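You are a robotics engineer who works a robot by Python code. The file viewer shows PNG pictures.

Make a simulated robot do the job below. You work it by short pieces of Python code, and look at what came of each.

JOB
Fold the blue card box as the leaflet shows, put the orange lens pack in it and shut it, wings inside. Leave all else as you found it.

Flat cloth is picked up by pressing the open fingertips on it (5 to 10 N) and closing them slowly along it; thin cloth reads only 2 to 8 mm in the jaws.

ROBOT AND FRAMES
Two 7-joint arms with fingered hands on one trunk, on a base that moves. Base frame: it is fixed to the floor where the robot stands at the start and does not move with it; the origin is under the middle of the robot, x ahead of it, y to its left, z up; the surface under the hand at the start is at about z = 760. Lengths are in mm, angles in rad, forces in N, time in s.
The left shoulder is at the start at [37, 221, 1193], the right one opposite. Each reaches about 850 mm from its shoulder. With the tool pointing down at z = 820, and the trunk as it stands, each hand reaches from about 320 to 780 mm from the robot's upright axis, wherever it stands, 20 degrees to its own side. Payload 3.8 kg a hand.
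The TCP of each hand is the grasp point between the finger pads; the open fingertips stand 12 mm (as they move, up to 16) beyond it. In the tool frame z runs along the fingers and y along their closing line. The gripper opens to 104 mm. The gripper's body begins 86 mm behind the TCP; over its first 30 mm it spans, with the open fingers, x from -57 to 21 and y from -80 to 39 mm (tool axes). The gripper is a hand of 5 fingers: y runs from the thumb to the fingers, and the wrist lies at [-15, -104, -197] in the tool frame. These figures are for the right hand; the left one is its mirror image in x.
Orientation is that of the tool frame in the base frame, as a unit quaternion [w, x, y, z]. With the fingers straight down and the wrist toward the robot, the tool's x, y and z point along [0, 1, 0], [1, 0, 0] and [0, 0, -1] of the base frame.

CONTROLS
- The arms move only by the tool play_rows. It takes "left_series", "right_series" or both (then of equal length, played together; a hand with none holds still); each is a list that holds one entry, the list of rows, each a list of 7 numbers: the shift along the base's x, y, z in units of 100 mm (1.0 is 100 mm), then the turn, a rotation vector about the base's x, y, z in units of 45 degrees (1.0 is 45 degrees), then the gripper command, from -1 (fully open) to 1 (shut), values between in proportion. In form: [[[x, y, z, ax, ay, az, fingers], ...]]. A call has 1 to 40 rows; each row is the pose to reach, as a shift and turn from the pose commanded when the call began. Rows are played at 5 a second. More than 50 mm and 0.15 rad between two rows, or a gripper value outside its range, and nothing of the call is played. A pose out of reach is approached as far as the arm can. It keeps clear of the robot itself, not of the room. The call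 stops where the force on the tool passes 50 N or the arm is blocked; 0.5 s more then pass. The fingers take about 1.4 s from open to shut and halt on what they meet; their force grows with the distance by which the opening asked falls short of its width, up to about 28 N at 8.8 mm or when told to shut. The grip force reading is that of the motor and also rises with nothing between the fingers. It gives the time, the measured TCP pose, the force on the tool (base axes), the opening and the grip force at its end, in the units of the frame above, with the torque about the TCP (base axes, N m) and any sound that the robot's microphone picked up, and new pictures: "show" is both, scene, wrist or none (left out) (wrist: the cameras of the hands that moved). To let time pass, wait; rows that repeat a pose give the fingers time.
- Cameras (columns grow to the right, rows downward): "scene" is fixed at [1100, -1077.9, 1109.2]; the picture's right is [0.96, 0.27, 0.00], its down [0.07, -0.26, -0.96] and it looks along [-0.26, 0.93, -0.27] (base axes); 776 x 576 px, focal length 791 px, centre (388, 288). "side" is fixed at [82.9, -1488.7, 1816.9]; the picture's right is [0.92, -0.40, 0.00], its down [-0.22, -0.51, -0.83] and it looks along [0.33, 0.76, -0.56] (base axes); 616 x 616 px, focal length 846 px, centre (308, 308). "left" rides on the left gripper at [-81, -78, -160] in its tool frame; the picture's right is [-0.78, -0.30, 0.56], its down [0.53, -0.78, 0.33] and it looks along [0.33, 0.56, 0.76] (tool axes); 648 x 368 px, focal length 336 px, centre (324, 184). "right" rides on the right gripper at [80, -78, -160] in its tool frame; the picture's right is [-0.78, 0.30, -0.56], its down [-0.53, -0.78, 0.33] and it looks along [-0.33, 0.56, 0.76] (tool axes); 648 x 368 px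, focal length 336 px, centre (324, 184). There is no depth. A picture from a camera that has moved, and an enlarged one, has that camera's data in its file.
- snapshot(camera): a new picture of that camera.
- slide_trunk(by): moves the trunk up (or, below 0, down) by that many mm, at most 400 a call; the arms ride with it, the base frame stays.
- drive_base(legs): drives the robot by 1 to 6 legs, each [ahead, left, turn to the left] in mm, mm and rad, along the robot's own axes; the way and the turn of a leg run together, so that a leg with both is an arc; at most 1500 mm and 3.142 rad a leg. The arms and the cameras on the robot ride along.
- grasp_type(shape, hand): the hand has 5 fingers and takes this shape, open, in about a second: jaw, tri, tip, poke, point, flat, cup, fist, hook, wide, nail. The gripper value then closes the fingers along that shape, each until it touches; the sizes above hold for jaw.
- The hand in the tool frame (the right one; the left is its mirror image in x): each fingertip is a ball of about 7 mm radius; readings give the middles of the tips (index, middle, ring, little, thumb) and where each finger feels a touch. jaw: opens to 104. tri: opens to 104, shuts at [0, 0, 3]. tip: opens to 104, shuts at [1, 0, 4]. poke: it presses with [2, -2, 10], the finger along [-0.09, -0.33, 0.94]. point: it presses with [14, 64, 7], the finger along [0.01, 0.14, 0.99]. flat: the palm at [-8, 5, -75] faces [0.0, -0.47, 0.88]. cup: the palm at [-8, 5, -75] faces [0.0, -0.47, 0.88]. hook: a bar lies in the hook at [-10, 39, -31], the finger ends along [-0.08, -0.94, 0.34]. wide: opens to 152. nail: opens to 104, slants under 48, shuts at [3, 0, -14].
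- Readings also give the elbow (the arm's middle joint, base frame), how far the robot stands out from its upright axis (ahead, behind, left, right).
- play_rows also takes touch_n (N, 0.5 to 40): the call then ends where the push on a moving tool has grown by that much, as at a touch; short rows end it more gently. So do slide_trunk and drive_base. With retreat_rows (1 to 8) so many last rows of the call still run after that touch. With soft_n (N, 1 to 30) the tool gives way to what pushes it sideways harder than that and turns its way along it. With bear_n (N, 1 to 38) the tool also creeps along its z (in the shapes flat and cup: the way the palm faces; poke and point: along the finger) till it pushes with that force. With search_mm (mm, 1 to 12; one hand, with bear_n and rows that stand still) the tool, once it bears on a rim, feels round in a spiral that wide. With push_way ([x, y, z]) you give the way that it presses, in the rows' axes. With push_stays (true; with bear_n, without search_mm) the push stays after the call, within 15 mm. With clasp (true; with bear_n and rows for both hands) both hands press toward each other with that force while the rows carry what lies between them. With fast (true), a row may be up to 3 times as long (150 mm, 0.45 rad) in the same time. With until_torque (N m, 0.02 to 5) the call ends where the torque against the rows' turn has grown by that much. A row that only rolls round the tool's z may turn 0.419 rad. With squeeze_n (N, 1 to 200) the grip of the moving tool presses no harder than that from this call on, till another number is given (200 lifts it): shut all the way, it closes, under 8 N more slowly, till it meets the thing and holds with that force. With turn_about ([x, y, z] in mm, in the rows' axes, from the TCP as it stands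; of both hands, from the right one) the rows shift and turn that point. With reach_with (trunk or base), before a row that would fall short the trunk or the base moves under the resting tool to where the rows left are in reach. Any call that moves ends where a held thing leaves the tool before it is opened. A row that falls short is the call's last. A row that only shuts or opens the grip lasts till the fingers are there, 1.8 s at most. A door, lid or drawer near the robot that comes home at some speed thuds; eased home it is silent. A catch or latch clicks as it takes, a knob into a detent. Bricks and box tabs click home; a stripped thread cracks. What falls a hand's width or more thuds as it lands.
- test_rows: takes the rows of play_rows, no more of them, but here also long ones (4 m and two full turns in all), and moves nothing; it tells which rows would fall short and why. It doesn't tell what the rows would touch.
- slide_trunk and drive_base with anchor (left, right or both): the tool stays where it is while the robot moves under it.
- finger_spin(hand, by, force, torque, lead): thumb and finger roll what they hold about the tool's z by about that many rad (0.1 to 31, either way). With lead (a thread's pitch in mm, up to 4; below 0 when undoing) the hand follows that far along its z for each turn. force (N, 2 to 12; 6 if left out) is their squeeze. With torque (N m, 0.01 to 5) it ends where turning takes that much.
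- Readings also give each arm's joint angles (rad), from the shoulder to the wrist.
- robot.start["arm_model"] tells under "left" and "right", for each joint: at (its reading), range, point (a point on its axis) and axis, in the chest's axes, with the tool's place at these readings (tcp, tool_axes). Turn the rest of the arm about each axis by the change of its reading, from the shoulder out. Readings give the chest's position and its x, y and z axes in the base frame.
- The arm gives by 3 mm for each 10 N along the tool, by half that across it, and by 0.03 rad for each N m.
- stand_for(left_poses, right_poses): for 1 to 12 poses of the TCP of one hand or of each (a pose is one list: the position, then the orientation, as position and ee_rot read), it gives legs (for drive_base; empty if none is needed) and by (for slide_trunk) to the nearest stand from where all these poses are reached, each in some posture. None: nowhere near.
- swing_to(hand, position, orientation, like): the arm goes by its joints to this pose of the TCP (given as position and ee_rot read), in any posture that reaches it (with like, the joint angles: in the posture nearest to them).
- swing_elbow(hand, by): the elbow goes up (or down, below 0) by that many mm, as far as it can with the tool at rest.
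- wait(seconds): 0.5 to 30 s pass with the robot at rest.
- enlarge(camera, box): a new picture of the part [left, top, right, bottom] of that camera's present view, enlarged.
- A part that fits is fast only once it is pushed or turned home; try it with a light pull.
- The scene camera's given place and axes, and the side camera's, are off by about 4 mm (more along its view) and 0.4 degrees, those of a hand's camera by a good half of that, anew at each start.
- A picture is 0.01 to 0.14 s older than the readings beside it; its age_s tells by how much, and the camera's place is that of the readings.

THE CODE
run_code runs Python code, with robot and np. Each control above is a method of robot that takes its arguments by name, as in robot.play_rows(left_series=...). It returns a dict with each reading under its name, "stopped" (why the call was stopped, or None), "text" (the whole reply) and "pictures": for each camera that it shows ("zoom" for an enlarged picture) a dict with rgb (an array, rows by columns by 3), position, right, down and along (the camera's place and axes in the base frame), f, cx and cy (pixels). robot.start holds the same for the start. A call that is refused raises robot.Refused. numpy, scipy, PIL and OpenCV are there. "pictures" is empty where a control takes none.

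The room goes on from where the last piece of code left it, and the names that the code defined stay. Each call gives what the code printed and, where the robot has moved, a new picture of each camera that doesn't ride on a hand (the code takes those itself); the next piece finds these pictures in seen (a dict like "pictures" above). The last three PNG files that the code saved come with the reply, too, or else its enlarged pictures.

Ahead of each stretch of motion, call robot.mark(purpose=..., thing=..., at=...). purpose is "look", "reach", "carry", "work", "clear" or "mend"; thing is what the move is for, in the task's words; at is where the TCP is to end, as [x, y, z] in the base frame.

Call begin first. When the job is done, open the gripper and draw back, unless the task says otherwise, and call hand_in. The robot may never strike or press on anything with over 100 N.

Request:
begin()

```text
The code runs in /workdir/runs/start0.
time: 0.0
left_position: [401.6, 153.1, 981.5]
left_ee_rot: [-0.001, 0.707, 0.707, -0.001]
left_force: [-0.3, 0.2, 0.3]
left_torque: [-0.02, 0.04, 0.02]
left_gripper_width: 103.7
left_grip_force: 0.2
left_shape: jaw
left_fingertips: [[-6.4, 58.1, 3.4], [10.9, 58.9, 4.3], [27.9, 59.5, -0.1], [42.9, 57.3, -18.3], [0.5, -58.7, 1.3]]
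left_joint angles: [0.309, 0.197, -0.253, 2.456, 0.073, -1.988, 0.344]
left_elbow: [124.9, 273.4, 918.0]
right_position: [504.3, -251.0, 917.6]
right_ee_rot: [0.0, 0.708, 0.707, 0.0]
right_force: [-0.2, 0.8, 0.3]
right_torque: [-0.02, 0.02, 0.04]
right_gripper_width: 103.7
right_grip_force: 0.1
right_shape: jaw
right_fingertips: [[5.9, 58.4, 3.7], [-11.4, 59.0, 3.9], [-28.0, 59.0, -0.2], [-43.4, 57.1, -19.2], [0.8, -59.4, 1.1]]
right_joint angles: [0.339, 0.424, -0.077, 2.049, 0.356, -1.587, 0.255]
right_elbow: [131.1, -341.1, 939.5]
trunk travel left (down, up): [-268.0, 188.0]
robot x, y, heading: [5.4, -5.1, -0.004]
stands out: [581.0, 316.0, 331.0, 407.0]
chest position: [-2.5, 1.0, 1196.8]
chest axes: [[0.9956, 0.0, -0.0942], [0.0, 1.0, 0.0], [0.0942, 0.0, 0.9956]]
at 0 s; pictures: scene, side
```

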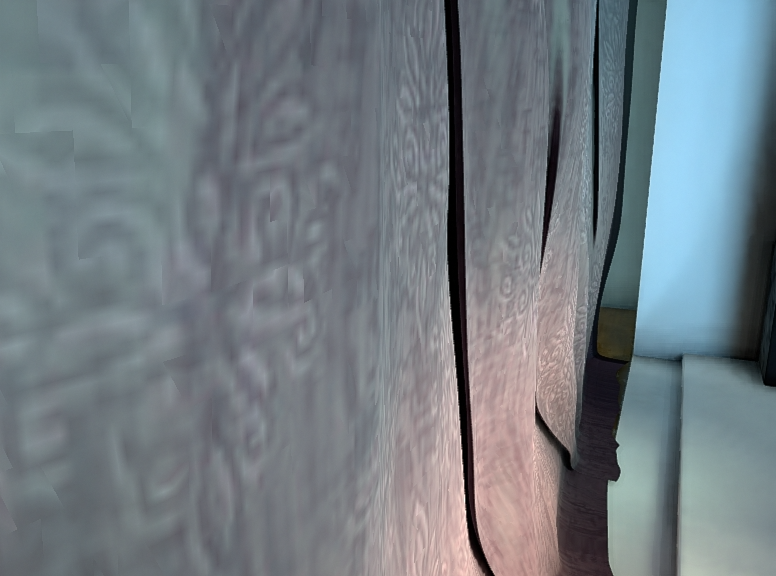

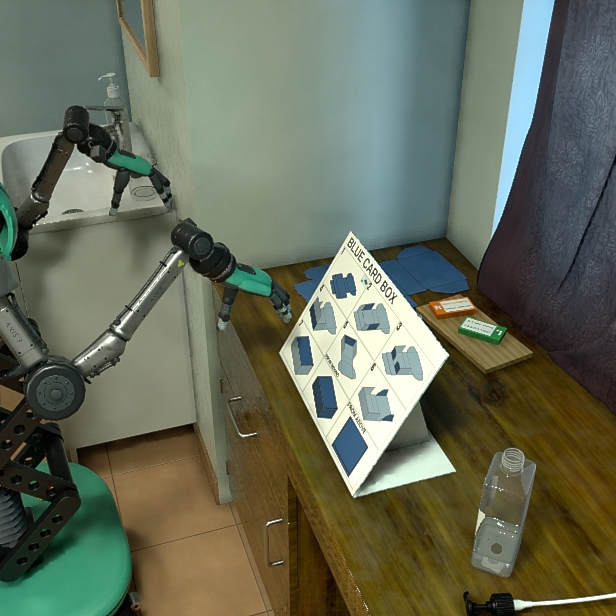

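```python
from PIL import Image
import cv2
def save(p,name):
    Image.fromarray(p['rgb']).save(name)
r=robot.enlarge(camera='side',box=[270,220,470,500]); save(r['pictures']['zoom'],'a.png')
print(r['text'])
l=robot.snapshot(camera='left'); save(l['pictures']['left'],'l.png')
rr=robot.snapshot(camera='right'); save(rr['pictures']['right'],'r.png')
print(l['text']); print(rr['text'])
print(robot.start.keys())
print(robot.start['arm_model'])
```

```text
2.20 times; it has an f, cx and cy of its own
taken
taken
dict_keys(['stopped', 'text', 'time', 'left_position', 'left_ee_rot', 'left_force', 'left_torque', 'left_gripper_width', 'left_grip_force', 'left_shape', 'left_fingertips', 'left_joint angles', 'left_elbow', 'right_position', 'right_ee_rot', 'right_force', 'right_torque', 'right_gripper_width', 'right_grip_force', 'right_shape', 'right_fingertips', 'right_joint angles', 'right_elbow', 'trunk travel left (down, up)', 'robot x, y, heading', 'stands out', 'chest position', 'chest axes', 'pictures', 'arm_model'])
{'left': {'at': [0.30823, 0.19792, -0.25377, 2.45533, 0.07383, -1.98758, 0.34348], 'range': [[-1.15192, 2.96706], [-0.40143, 2.56563], [-2.56563, 2.56563], [0.03491, 2.51327], [-2.86234, 2.86234], [-2.00713, 2.00713], [-3.00197, 3.00197]], 'point': [[39.8, 152.1, 0.2], [39.8, 221.1, 0.2], [65.8, 238.4, -81.6], [154.4, 271.2, -265.3], [219.6, 237.0, -184.9], [300.7, 168.3, 11.2], [337.8, 168.3, -29.4]], 'axis': [[0.0, -1.0, 0.0], [0.9528, 0.0, 0.3036], [-0.2977, -0.1965, 0.9342], [-0.1814, -0.9491, -0.2575], [-0.3636, 0.308, -0.8792], [-0.2483, -0.9417, -0.2272], [-0.6738, -0.0006, 0.7389]], 'slides': [False, False, False, False, False, False, False], 'tcp': [423.1, 153.4, -175.4], 'tool_axes': [[-0.0006, 1.0, 0.0003], [0.9956, 0.0006, 0.0934], [0.0934, 0.0003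, -0.9956]]}, 'right': {'at': [0.33912, 0.42464, -0.07662, 2.04902, 0.3557, -1.58581, 0.25447], 'range': [[-1.15192, 2.96706], [-0.40143, 2.56563], [-2.56563, 2.56563], [0.03491, 2.51327], [-2.86234, 2.86234], [-2.00713, 2.00713], [-3.00197, 3.00197]], 'point': [[39.8, -152.0, 0.2], [39.8, -221.1, 0.2], [66.3, -257.2, -75.0], [156.4, -339.3, -241.7], [251.3, -322.8, -190.5], [408.4, -266.7, -42.5], [445.5, -266.7, -83.1]], 'axis': [[0.0, -1.0, 0.0], [-0.943, 0.0, -0.3328], [0.3032, -0.4121, -0.8592], [-0.0646, -0.9085, 0.4129], [0.7045, 0.2515, 0.6636], [0.1856, -0.9678, 0.1698], [0.6743, -0.0003, -0.7384]], 'slides': [False, False, False, False, False, False, False], 'tcp': [531.0, -251.8, -229.1], 'tool_axes': [[0.0004, 1.0, 0.0], [0.9956, -0.0003, 0.0941], [0.0941, -0.0001, -0.9956]]}}
at 0 s; pictures: a.png, l.png, r.png
```

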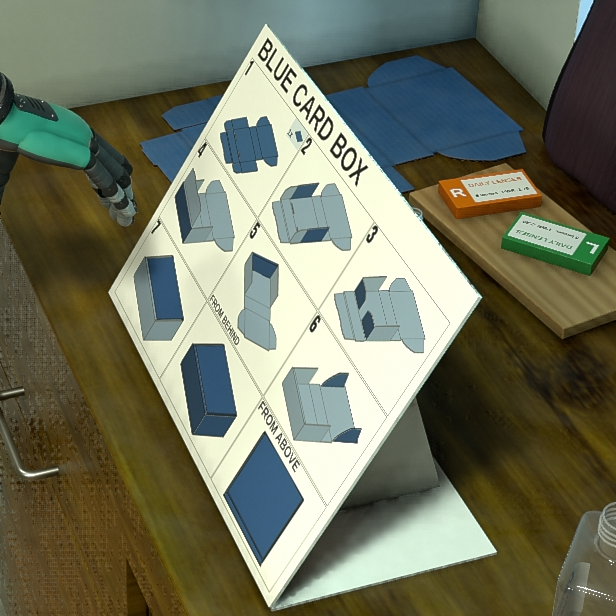

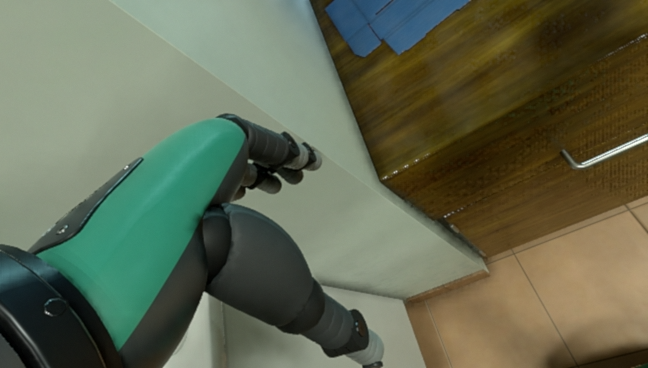

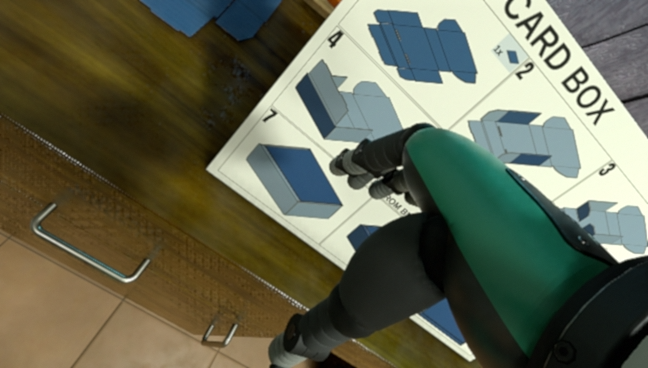

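```python
def cam(p): return {k:(np.array(p[k]) if k not in('f','cx','cy') else p[k]) for k in ('position','right','down','along','f','cx','cy')}
def ray(p,u,v):
    d=np.array(p['along'])+np.array(p['right'])*(u-p['cx'])/p['f']+np.array(p['down'])*(v-p['cy'])/p['f']
    return np.array(p['position'],float),d/np.linalg.norm(d)
def onz(p,u,v,z=760):
    o,d=ray(p,u,v); return o+d*(z-o[2])/d[2]
def proj(p,P):
    P=np.asarray(P,float)-np.array(p['position']); z=P@np.array(p['along'])
    return np.stack([p['cx']+p['f']*(P@np.array(p['right']))/z,p['cy']+p['f']*(P@np.array(p['down']))/z],-1)
def zoom(c,box):
    return robot.enlarge(camera=c,box=[int(b) for b in box])['pictures']['zoom']
# rectify leaflet from tiles
S=robot.snapshot(camera='side')['pictures']['side']
def mosaic(c,box,k=6,tile=100):
    base=robot.snapshot(camera=c)['pictures'][c]
    W=(box[2]-box[0])*k;H=(box[3]-box[1])*k
    out=np.zeros((H,W,3),np.uint8)
    for y in range(box[1],box[3],tile):
        for x in range(box[0],box[2],tile):
            z=zoom(c,[x,y,x+tile,y+tile])
            s=z['f']/base['f']
            # zoom pixel -> base pixel
            a=k/s
            M=np.array([[a,0,k*(base['cx']-box[0])-a*z['cx']],[0,a,k*(base['cy']-box[1])-a*z['cy']]])
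            im=cv2.warpAffine(z['rgb'],M,(W,H)); m=cv2.warpAffine(np.ones(z['rgb'].shape[:2],np.uint8),M,(W,H),flags=cv2.INTER_NEAREST)
            m=cv2.erode(m,np.ones((3,3),np.uint8))
            out[m>0]=im[m>0]
    p=dict(base);p['rgb']=out;p['f']=base['f']*k;p['cx']=k*(base['cx']-box[0]);p['cy']=k*(base['cy']-box[1])
    return p
M=mosaic('side',[260,210,560,510])
save(M,'m.png')
sc=2.2
src=np.float32([[266,24],[481,297],[274,608],[108,293]])
base_pts=np.array([[(u-r['pictures']['zoom']['cx'])/r['pictures']['zoom']['f']*M['f']+M['cx'],(v-r['pictures']['zoom']['cy'])/r['pictures']['zoom']['f']*M['f']+M['cy']] for u,v in src],np.float32)
H=cv2.getPerspectiveTransform(base_pts,np.float32([[0,0],[1600,0],[1600,1400],[0,1400]]))
Image.fromarray(cv2.warpPerspective(M['rgb'],H,(1600,1400))).save('leaf.png')
```

```text
at 0 s; pictures: m.png, leaf.png
```

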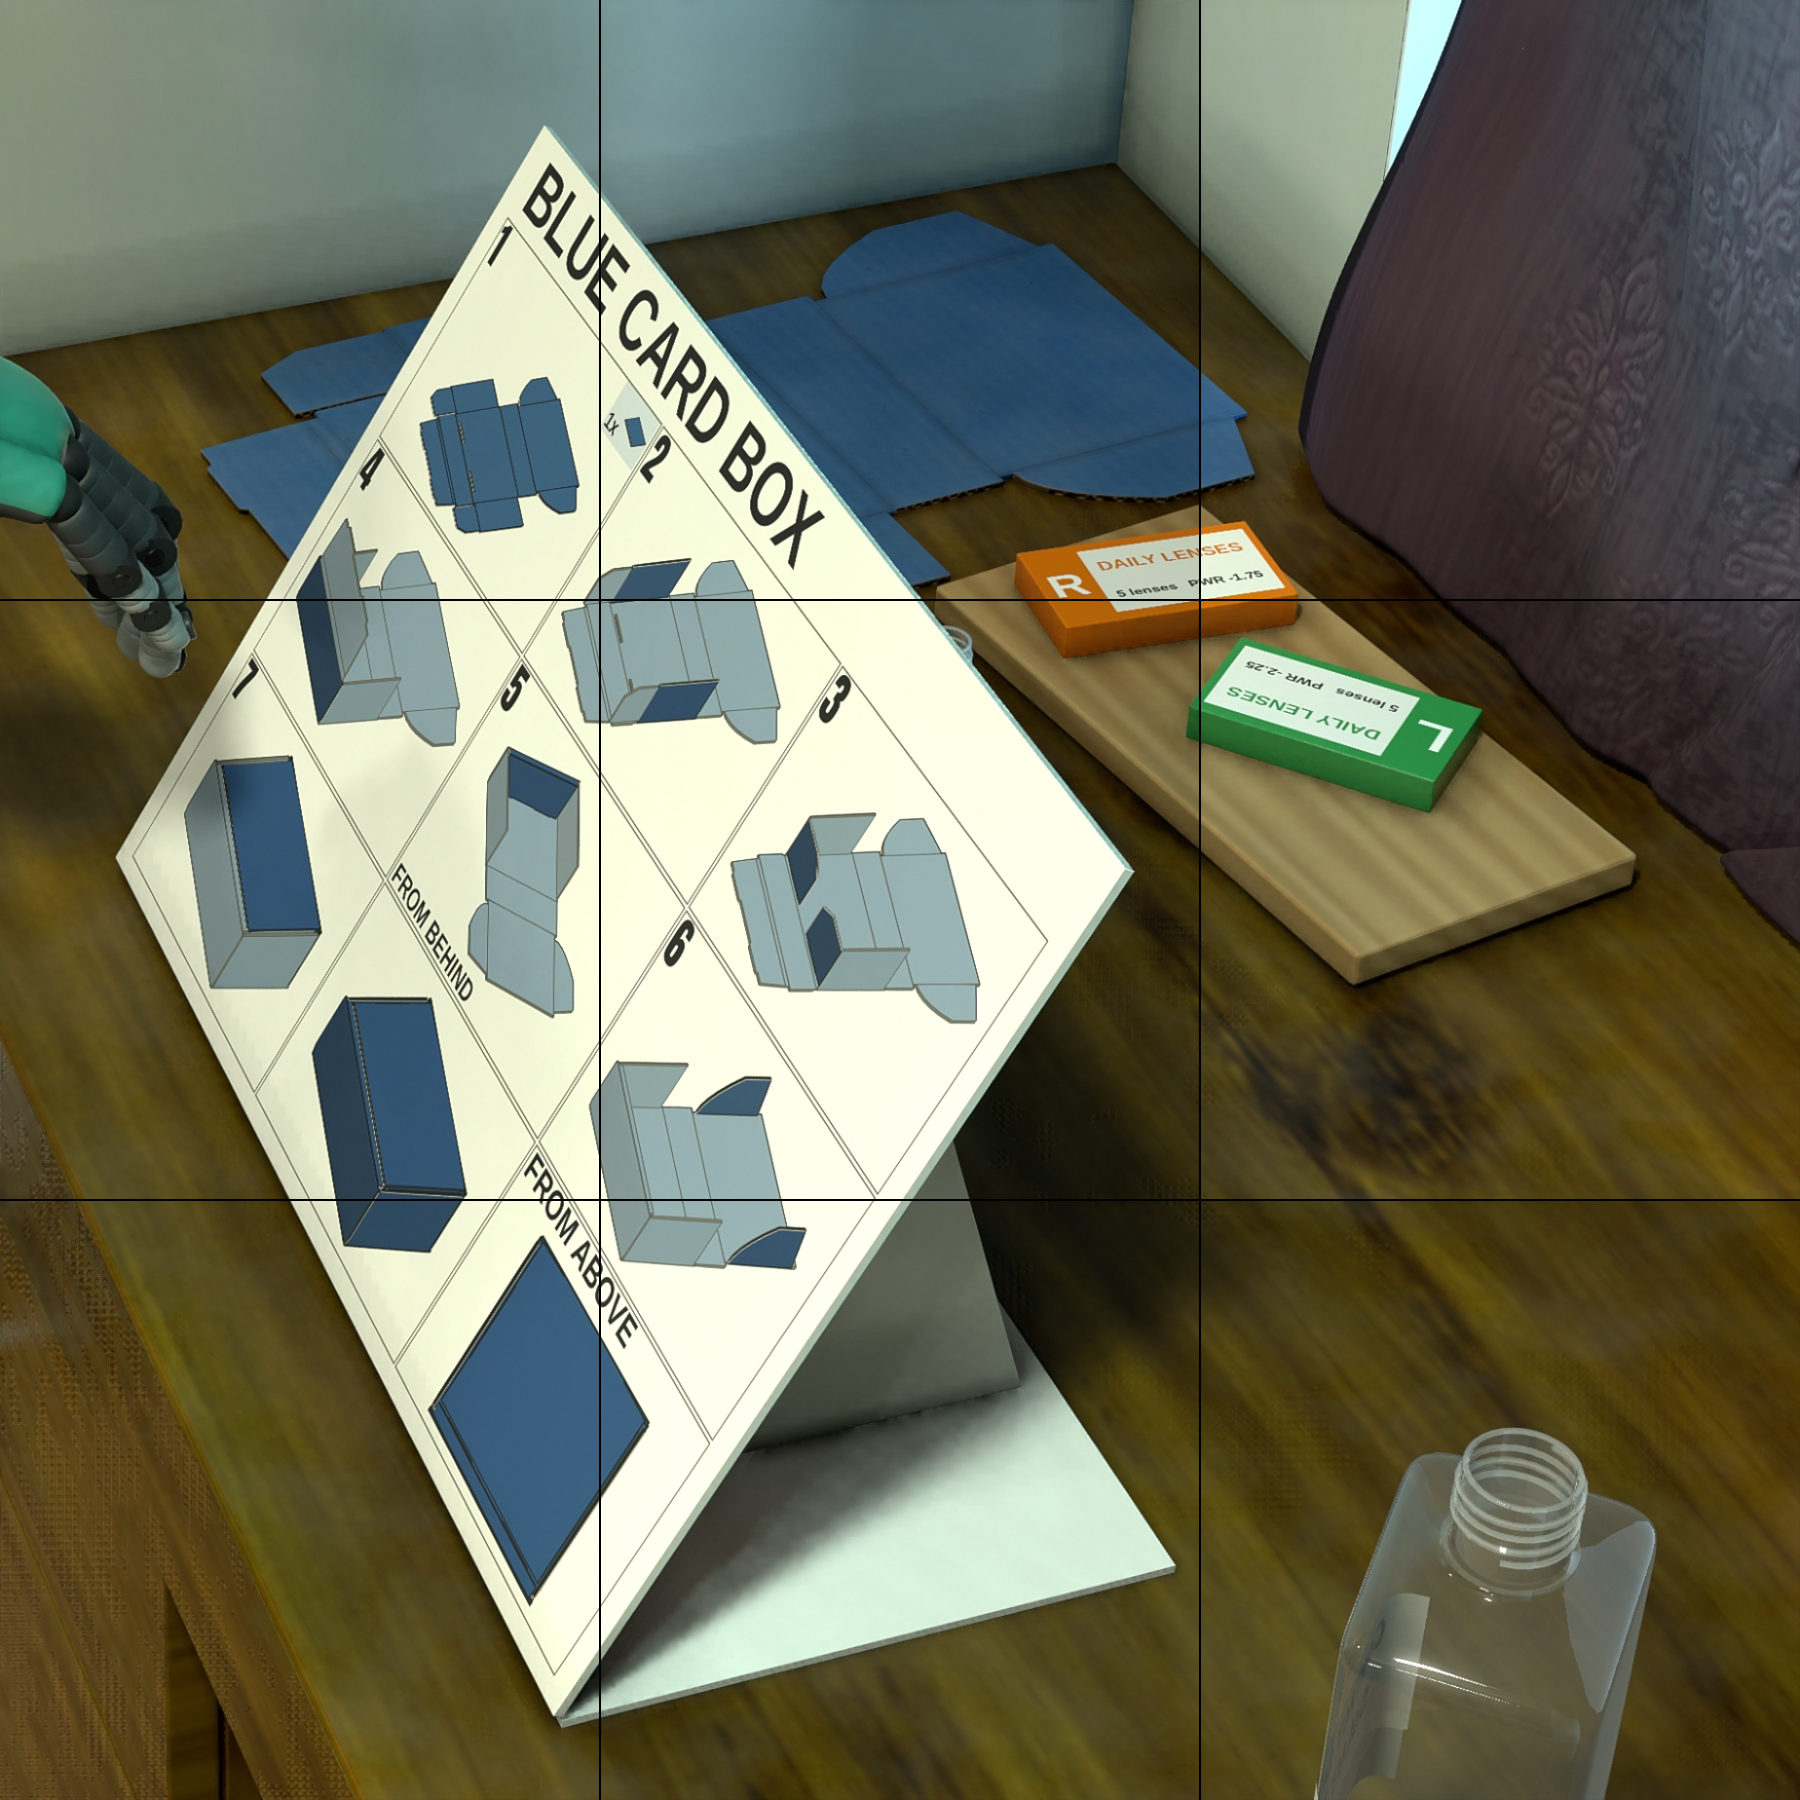

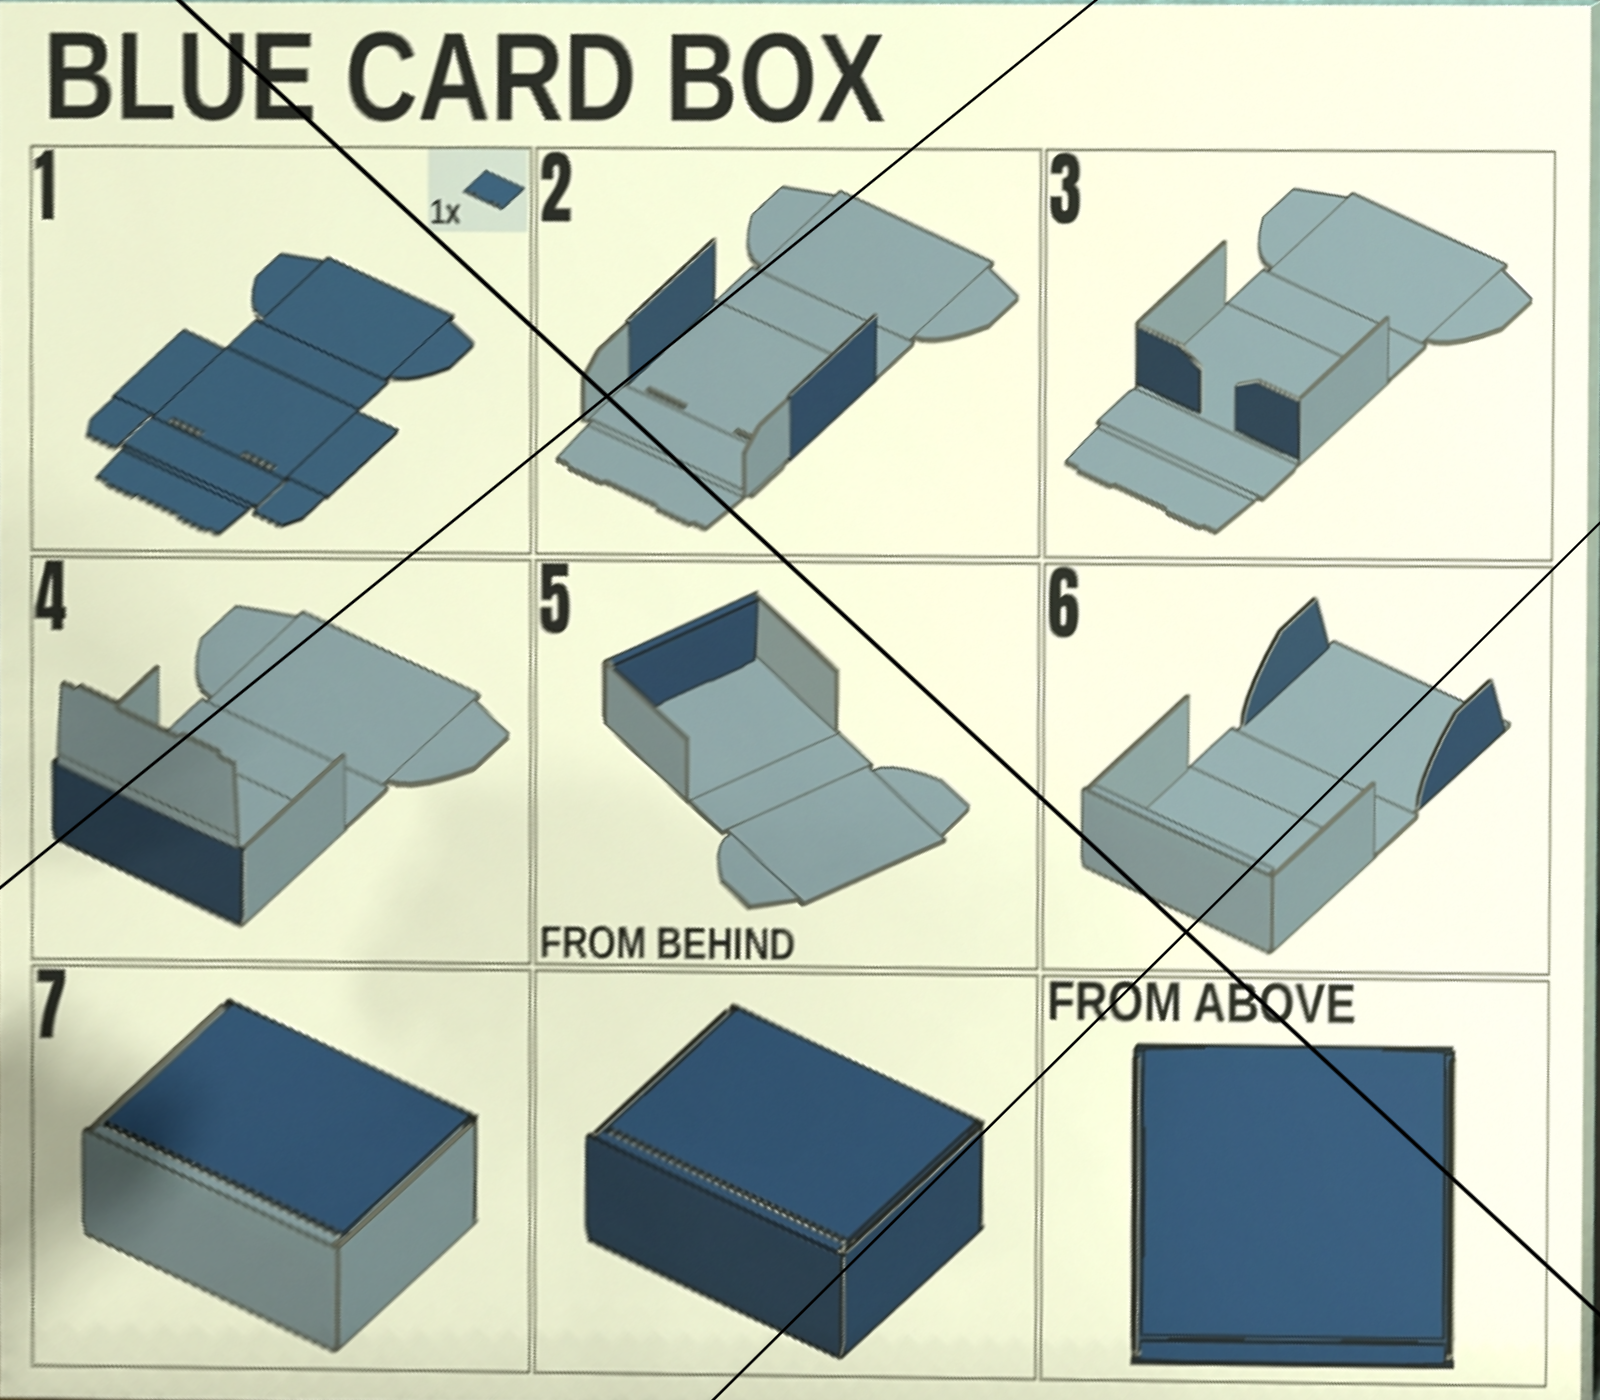

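```python
def ortho(p,xr,yr,z=762,k=2,grid=50):
    # image: up=+x, left=+y
    xs=np.arange(xr[1],xr[0],-1/k); ys=np.arange(yr[1],yr[0],-1/k)
    Y,X=np.meshgrid(ys,xs)
    P=np.stack([X,Y,np.full_like(X,z)],-1)
    uv=proj(p,P).astype(np.float32)
    im=cv2.remap(p['rgb'],uv[...,0],uv[...,1],cv2.INTER_CUBIC)
    dep=(P-np.array(p['position']))@np.array(p['along'])
    im[dep<=0]=0
    if grid:
        ov=im.copy()
        for x in range(int(np.ceil(xr[0]/grid)*grid),int(xr[1]),grid):
            v=int(round((xr[1]-x)*k)); cv2.line(ov,(0,v),(im.shape[1],v),(255,255,0),1); cv2.putText(im,str(x),(2,v-2),0,0.45,(255,255,255),1);cv2.putText(ov,str(x),(2,v-2),0,0.45,(255,255,255),1)
        for y in range(int(np.ceil(yr[0]/grid)*grid),int(yr[1]),grid):
            u=int(round((yr[1]-y)*k)); cv2.line(ov,(u,0),(u,im.shape[0]),(255,255,0),1); cv2.putText(im,str(y),(u+2,12),0,0.45,(255,255,255),1);cv2.putText(ov,str(y),(u+2,12),0,0.45,(255,255,255),1)
        im=cv2.addWeighted(im,0.7,ov,0.3,0)
    return im
def sv(im,n): Image.fromarray(im).save(n)
def bright(im,g=0.7): return (255*(im/255.)**g).astype(np.uint8)
sv(bright(ortho(M,(400,1100),(-450,250))),'o1.png')
L=l['pictures']['left'];R=rr['pictures']['right']
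sv(bright(ortho(L,(400,1100),(-450,250))),'o2.png')
sv(bright(ortho(R,(400,1100),(-450,250))),'o3.png')
```

```text
at 0 s; pictures: o1.png, o2.png, o3.png
```

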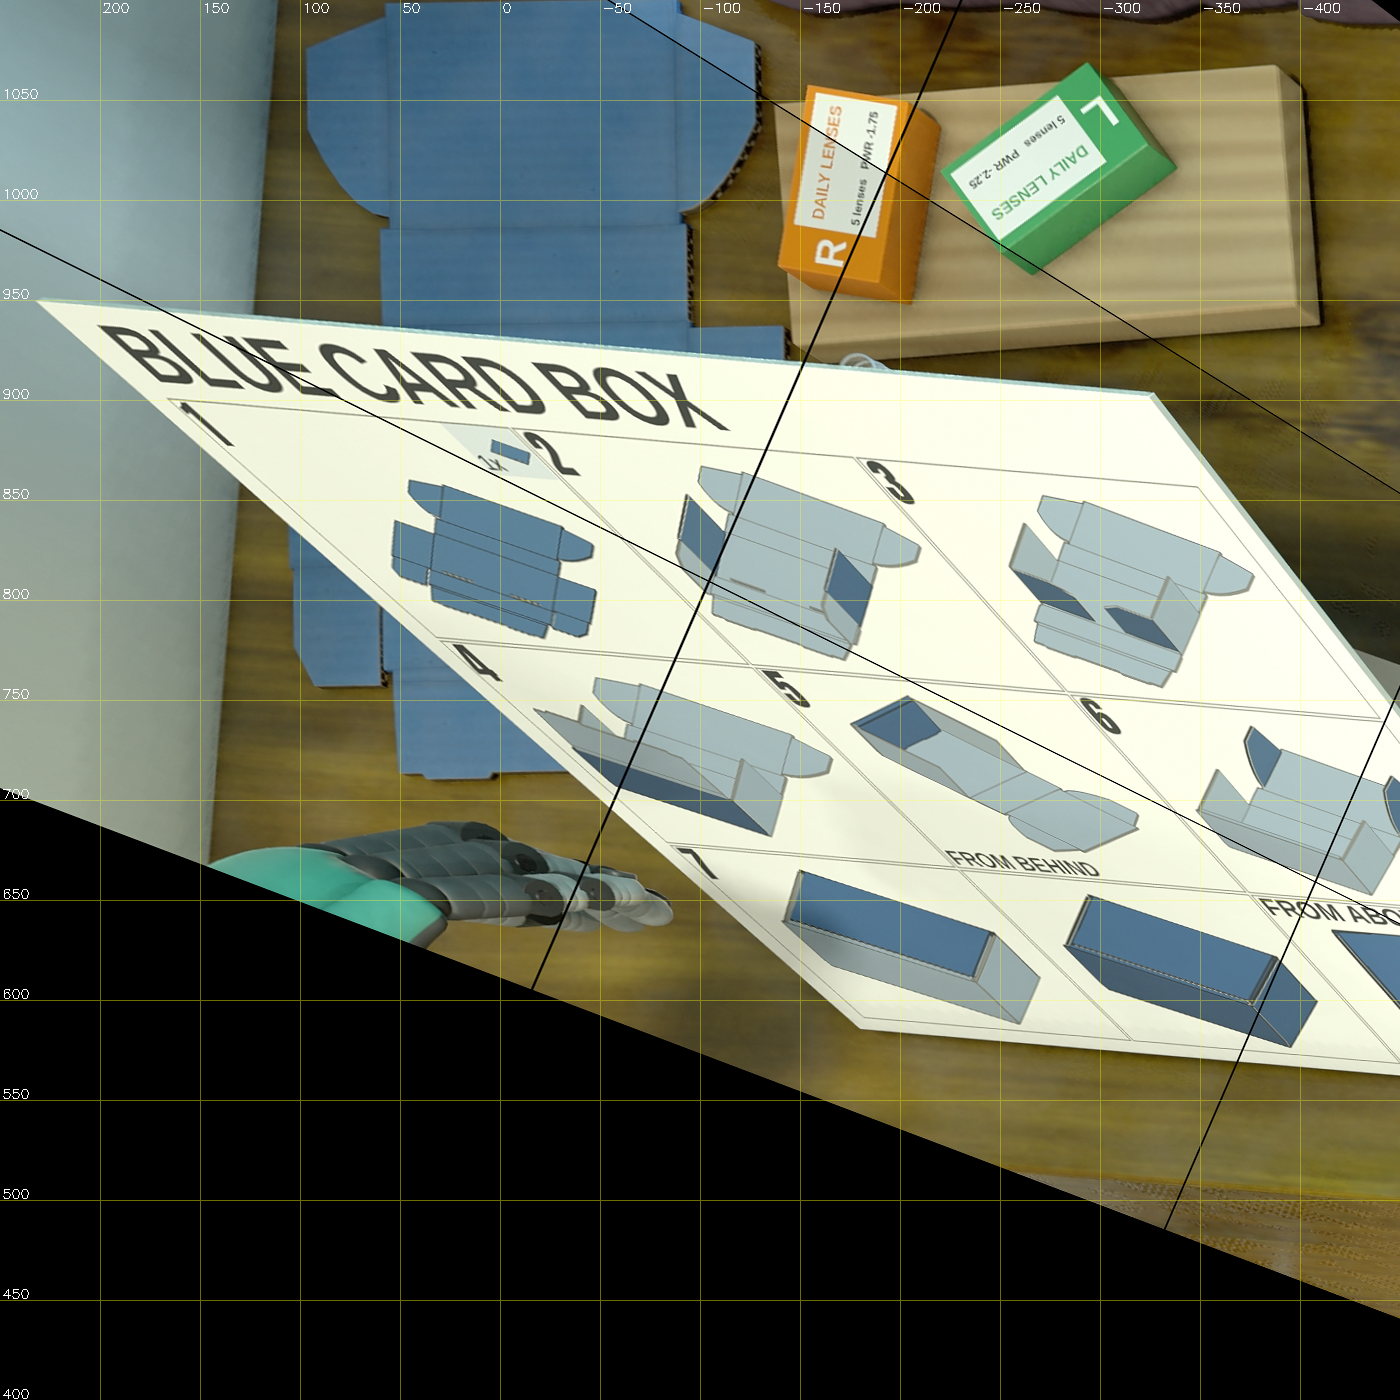

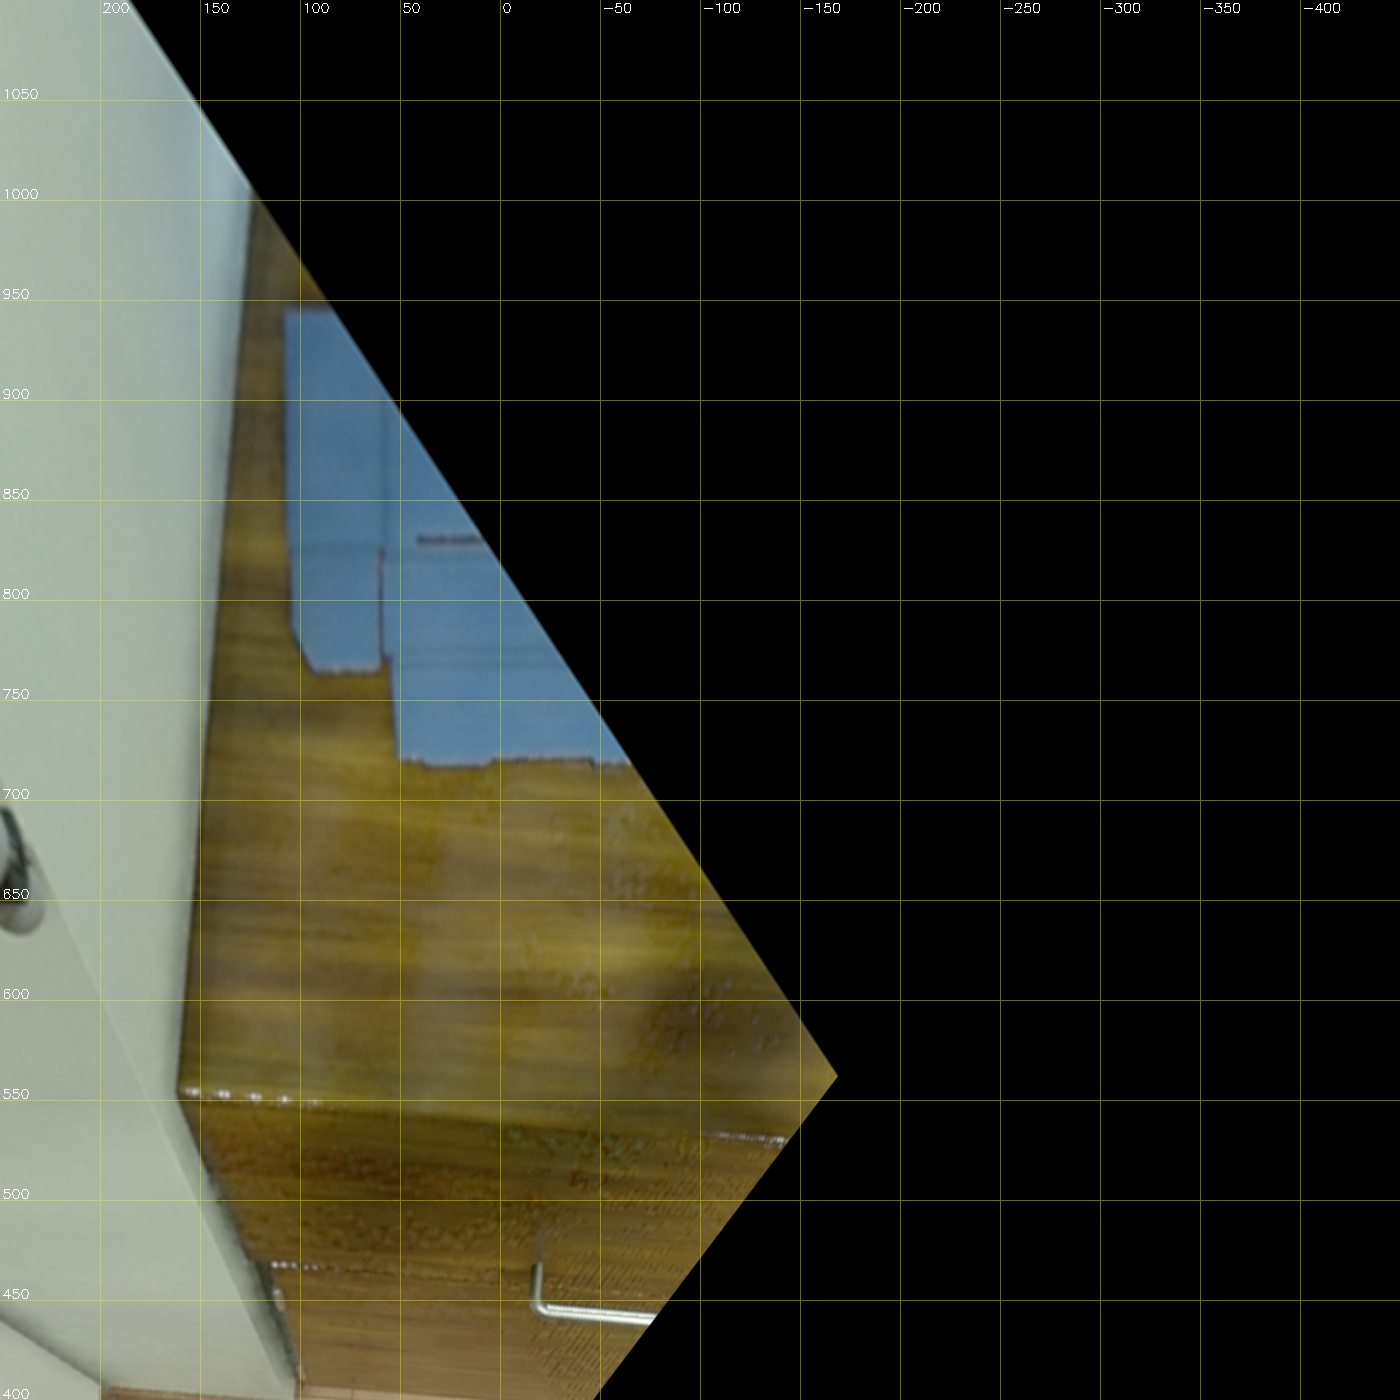

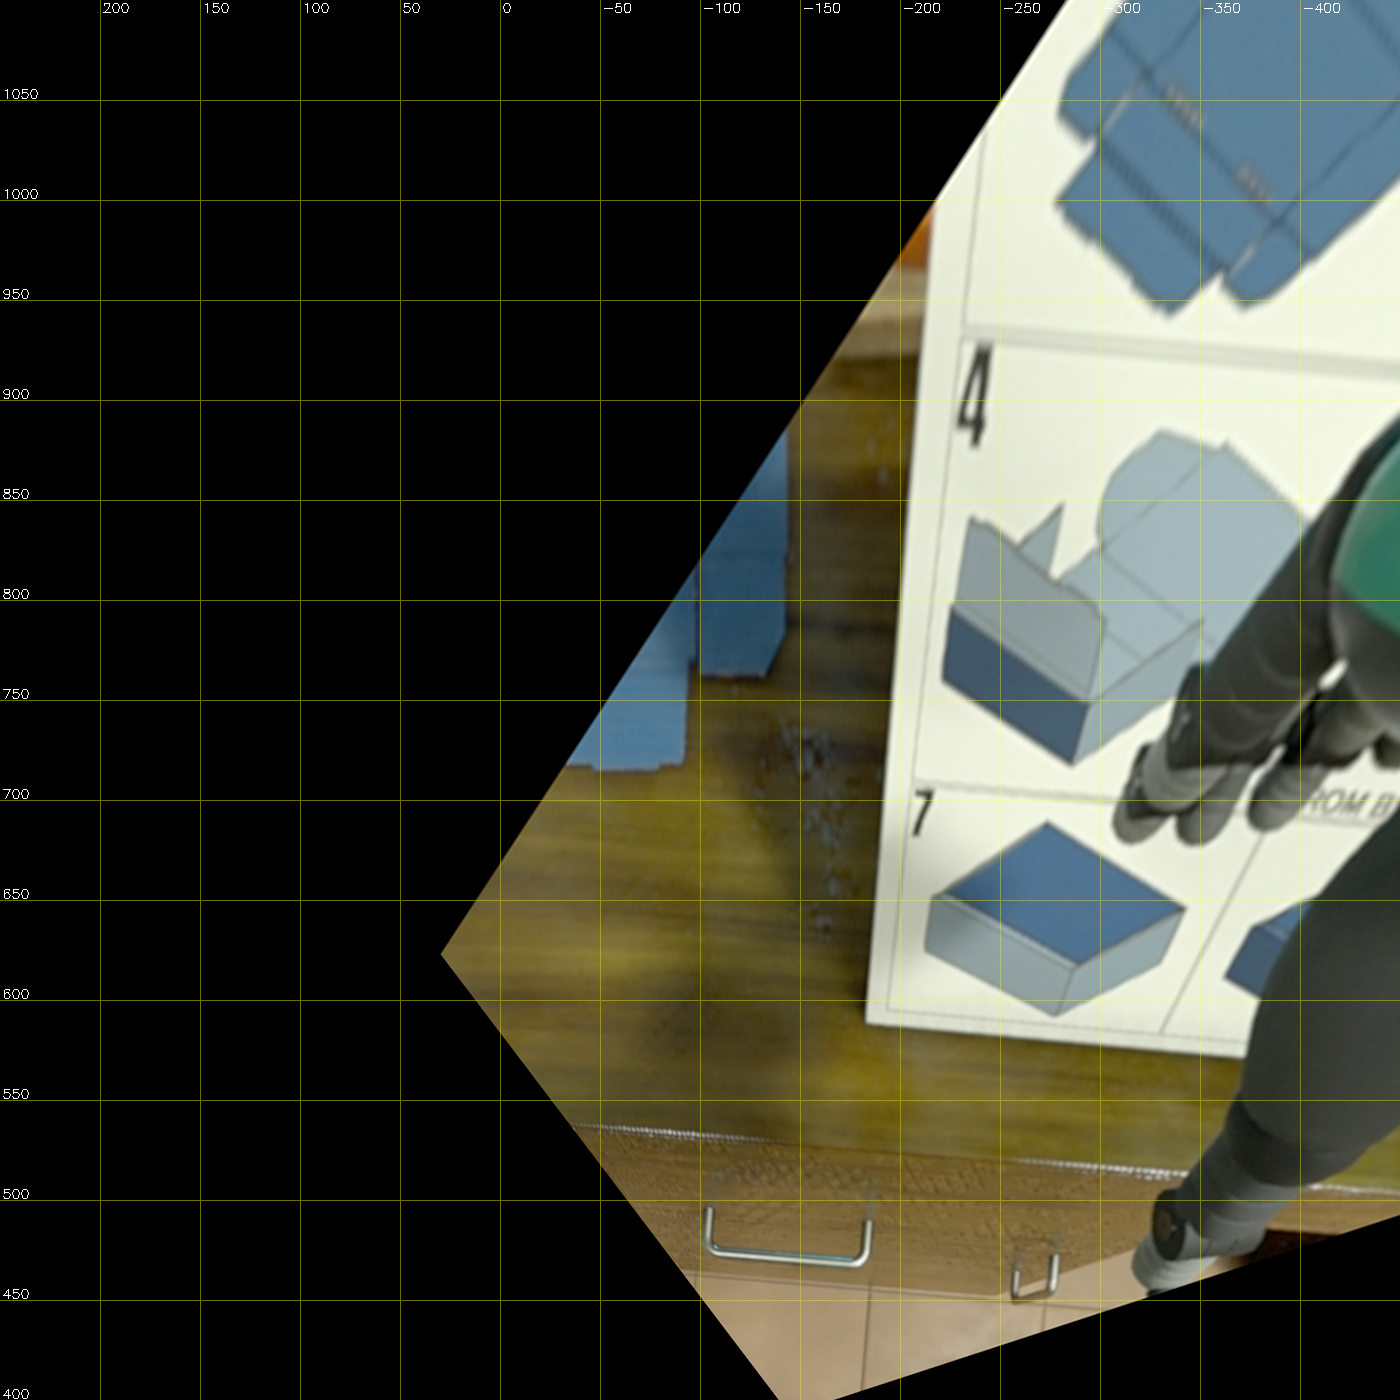

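```python
def mosaic(c,box,k=6,tile=100):
    base=robot.snapshot(camera=c)['pictures'][c]
    Hh,Ww=base['rgb'].shape[:2]
    W=int((box[2]-box[0])*k);H=int((box[3]-box[1])*k)
    out=np.zeros((H,W,3),np.uint8)
    tw=tile; th=int(round(tile*Hh/Ww))
    for y in range(box[1]-1,box[3],th-4):
        for x in range(box[0]-1,box[2],tw-4):
            x0=max(0,min(x,Ww-tw)); y0=max(0,min(y,Hh-th))
            z=zoom(c,[x0,y0,x0+tw,y0+th])
            s=z['f']/base['f']; a=k/s
            Mx=np.array([[a,0,k*(base['cx']-box[0])-a*z['cx']],[0,a,k*(base['cy']-box[1])-a*z['cy']]])
            im=cv2.warpAffine(z['rgb'],Mx,(W,H)); m=cv2.warpAffine(np.ones(z['rgb'].shape[:2],np.uint8),Mx,(W,H),flags=cv2.INTER_NEAREST)
            m=cv2.erode(m,np.ones((3,3),np.uint8))
            out[m>0]=im[m>0]
    p=dict(base);p['rgb']=out;p['f']=base['f']*k;p['cx']=k*(base['cx']-box[0]);p['cy']=k*(base['cy']-box[1])
    return p
M2=mosaic('side',[0,0,616,616],k=2.5,tile=250); sv(bright(M2['rgb']),'a.png')
ML=mosaic('left',[300,0,500,80],k=6,tile=108); sv(bright(ML['rgb']),'b.png')
MR=mosaic('right',[120,0,360,80],k=6,tile=108); sv(bright(MR['rgb']),'c.png')
```

```text
at 0 s; pictures: a.png, b.png, c.png
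```

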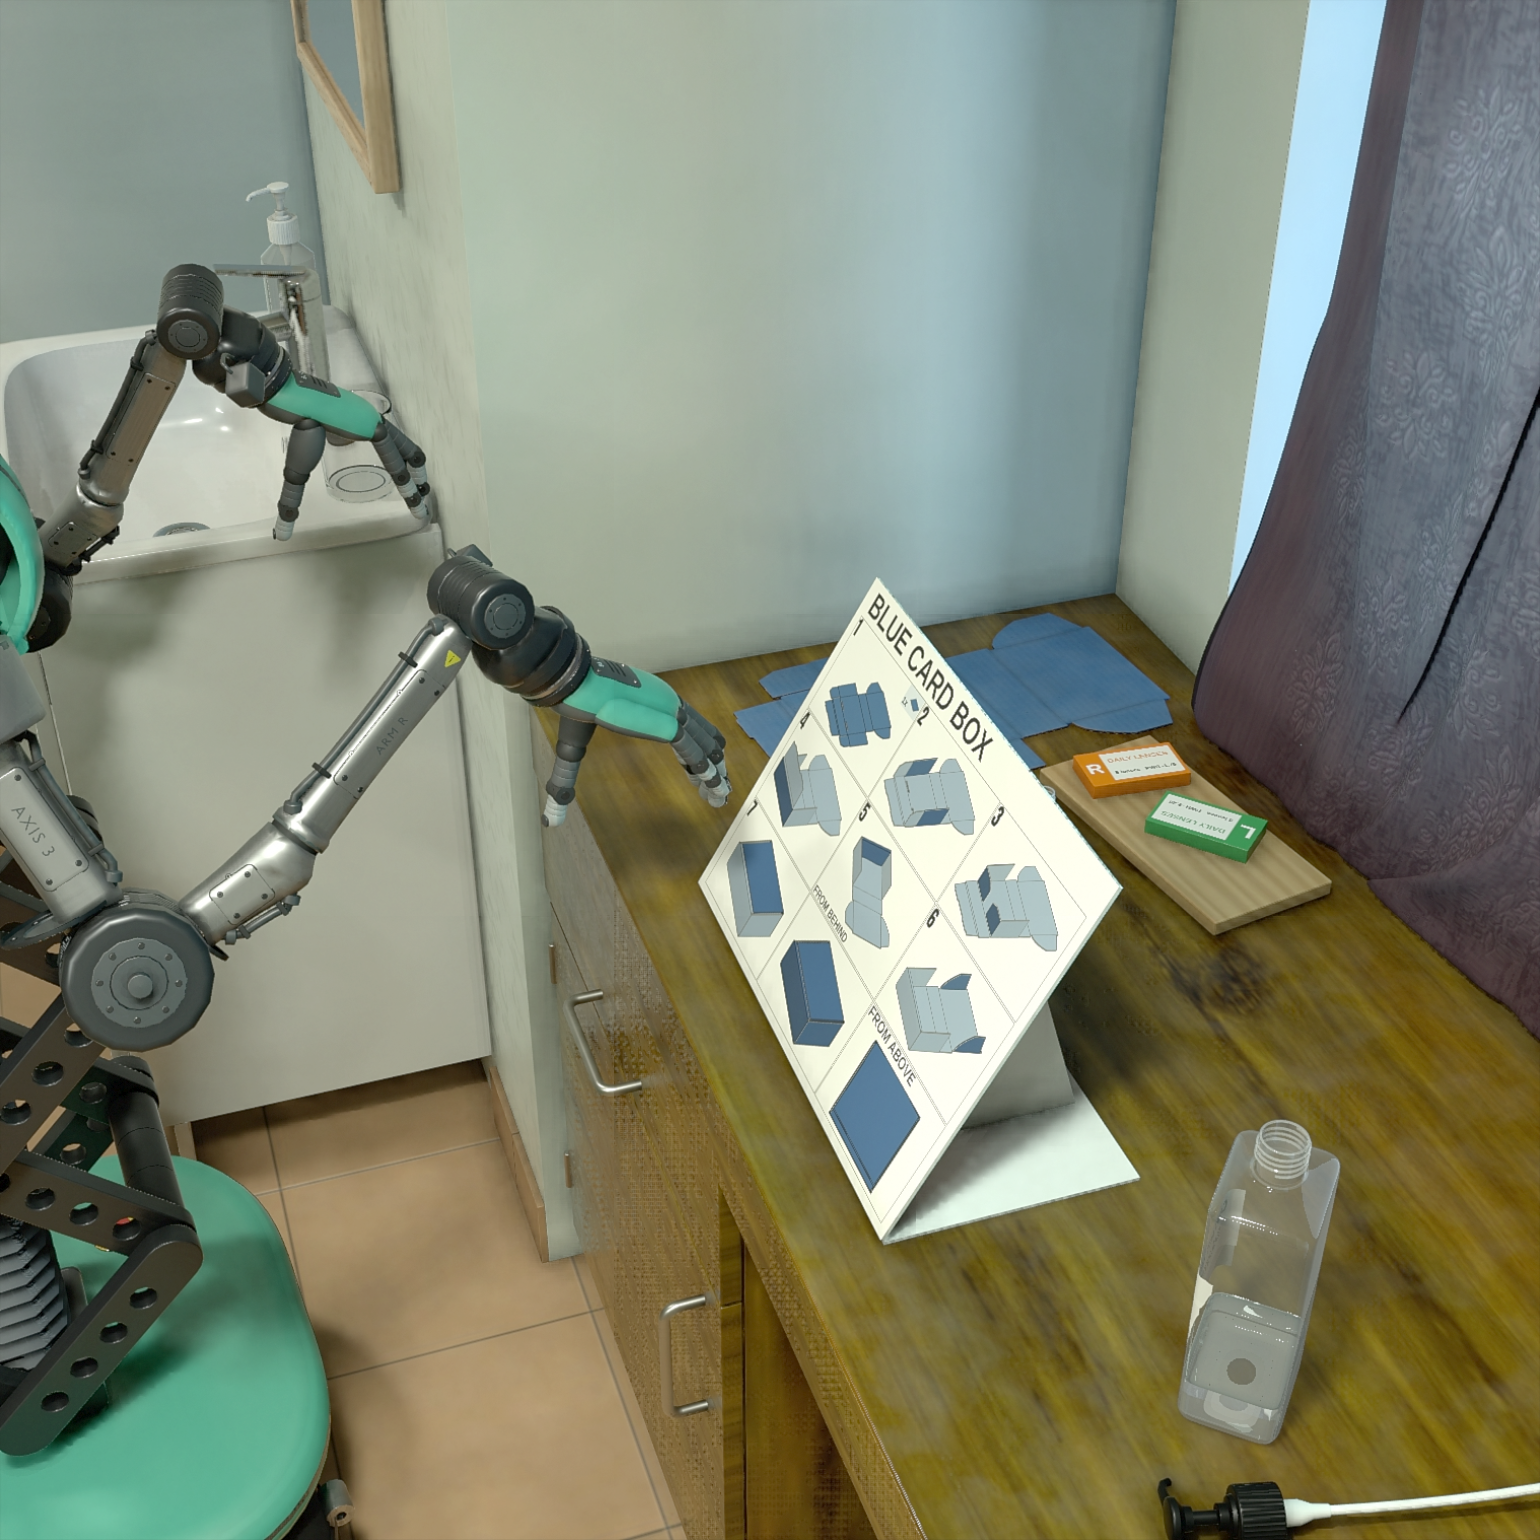

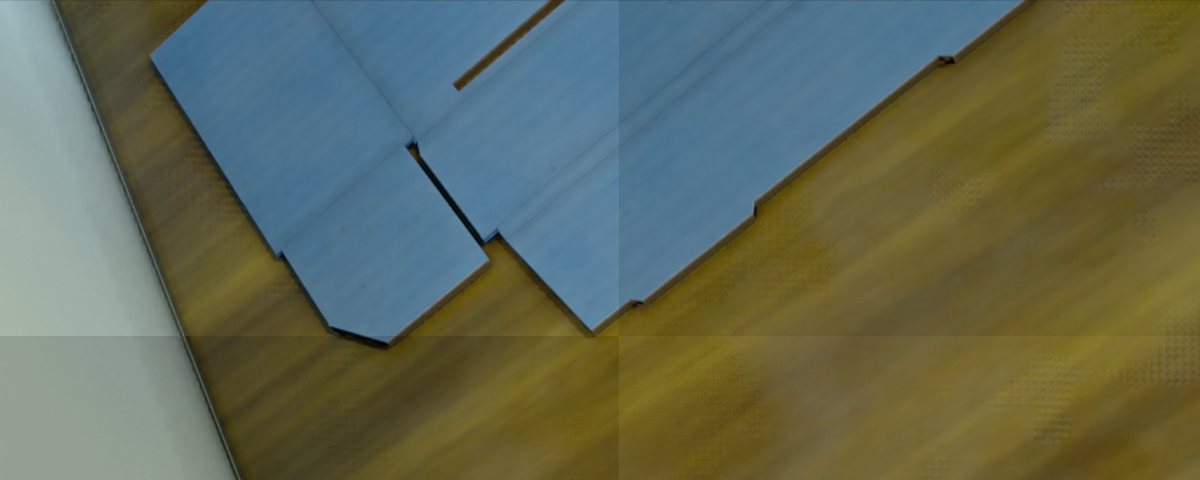

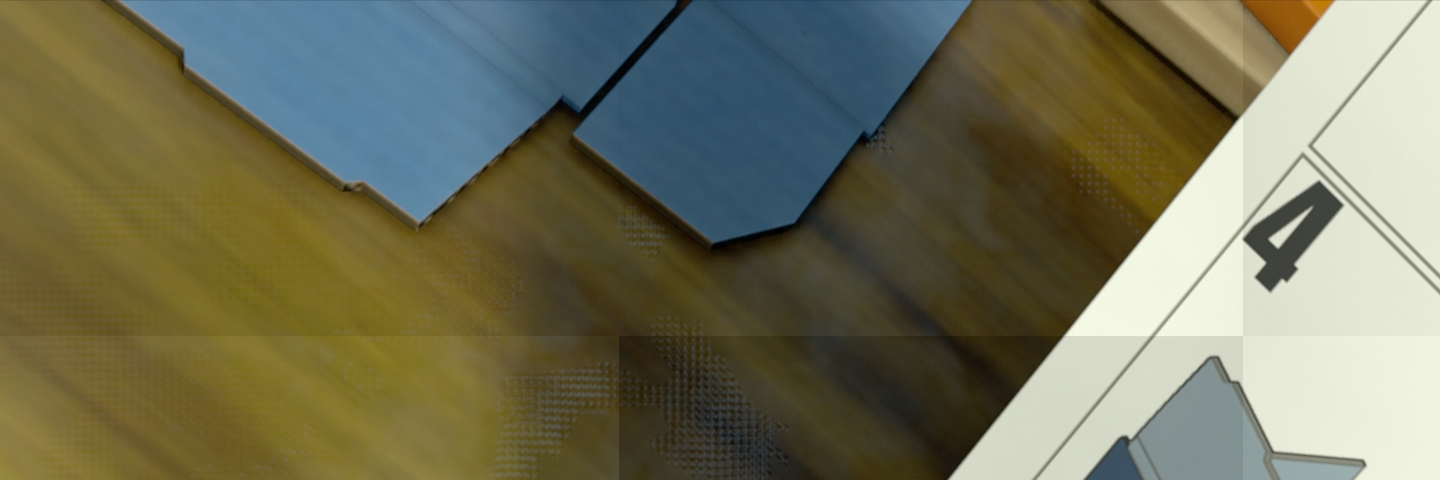

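```python
ML=mosaic('left',[280,0,520,90],k=6,tile=108)
MR=mosaic('right',[110,0,360,90],k=6,tile=108)
a=ortho(ML,(690,960),(-160,130),z=763,k=4,grid=10); b=ortho(MR,(690,960),(-160,130),z=763,k=4,grid=10)
sv(bright(a),'a.png'); sv(bright(b),'b.png')
M=mosaic('side',[280,230,490,330],k=6,tile=100)
sv(bright(ortho(M,(690,1140),(-220,130),z=763,k=3,grid=10)),'c.png')
```

```text
at 0 s; pictures: a.png, b.png, c.png
```

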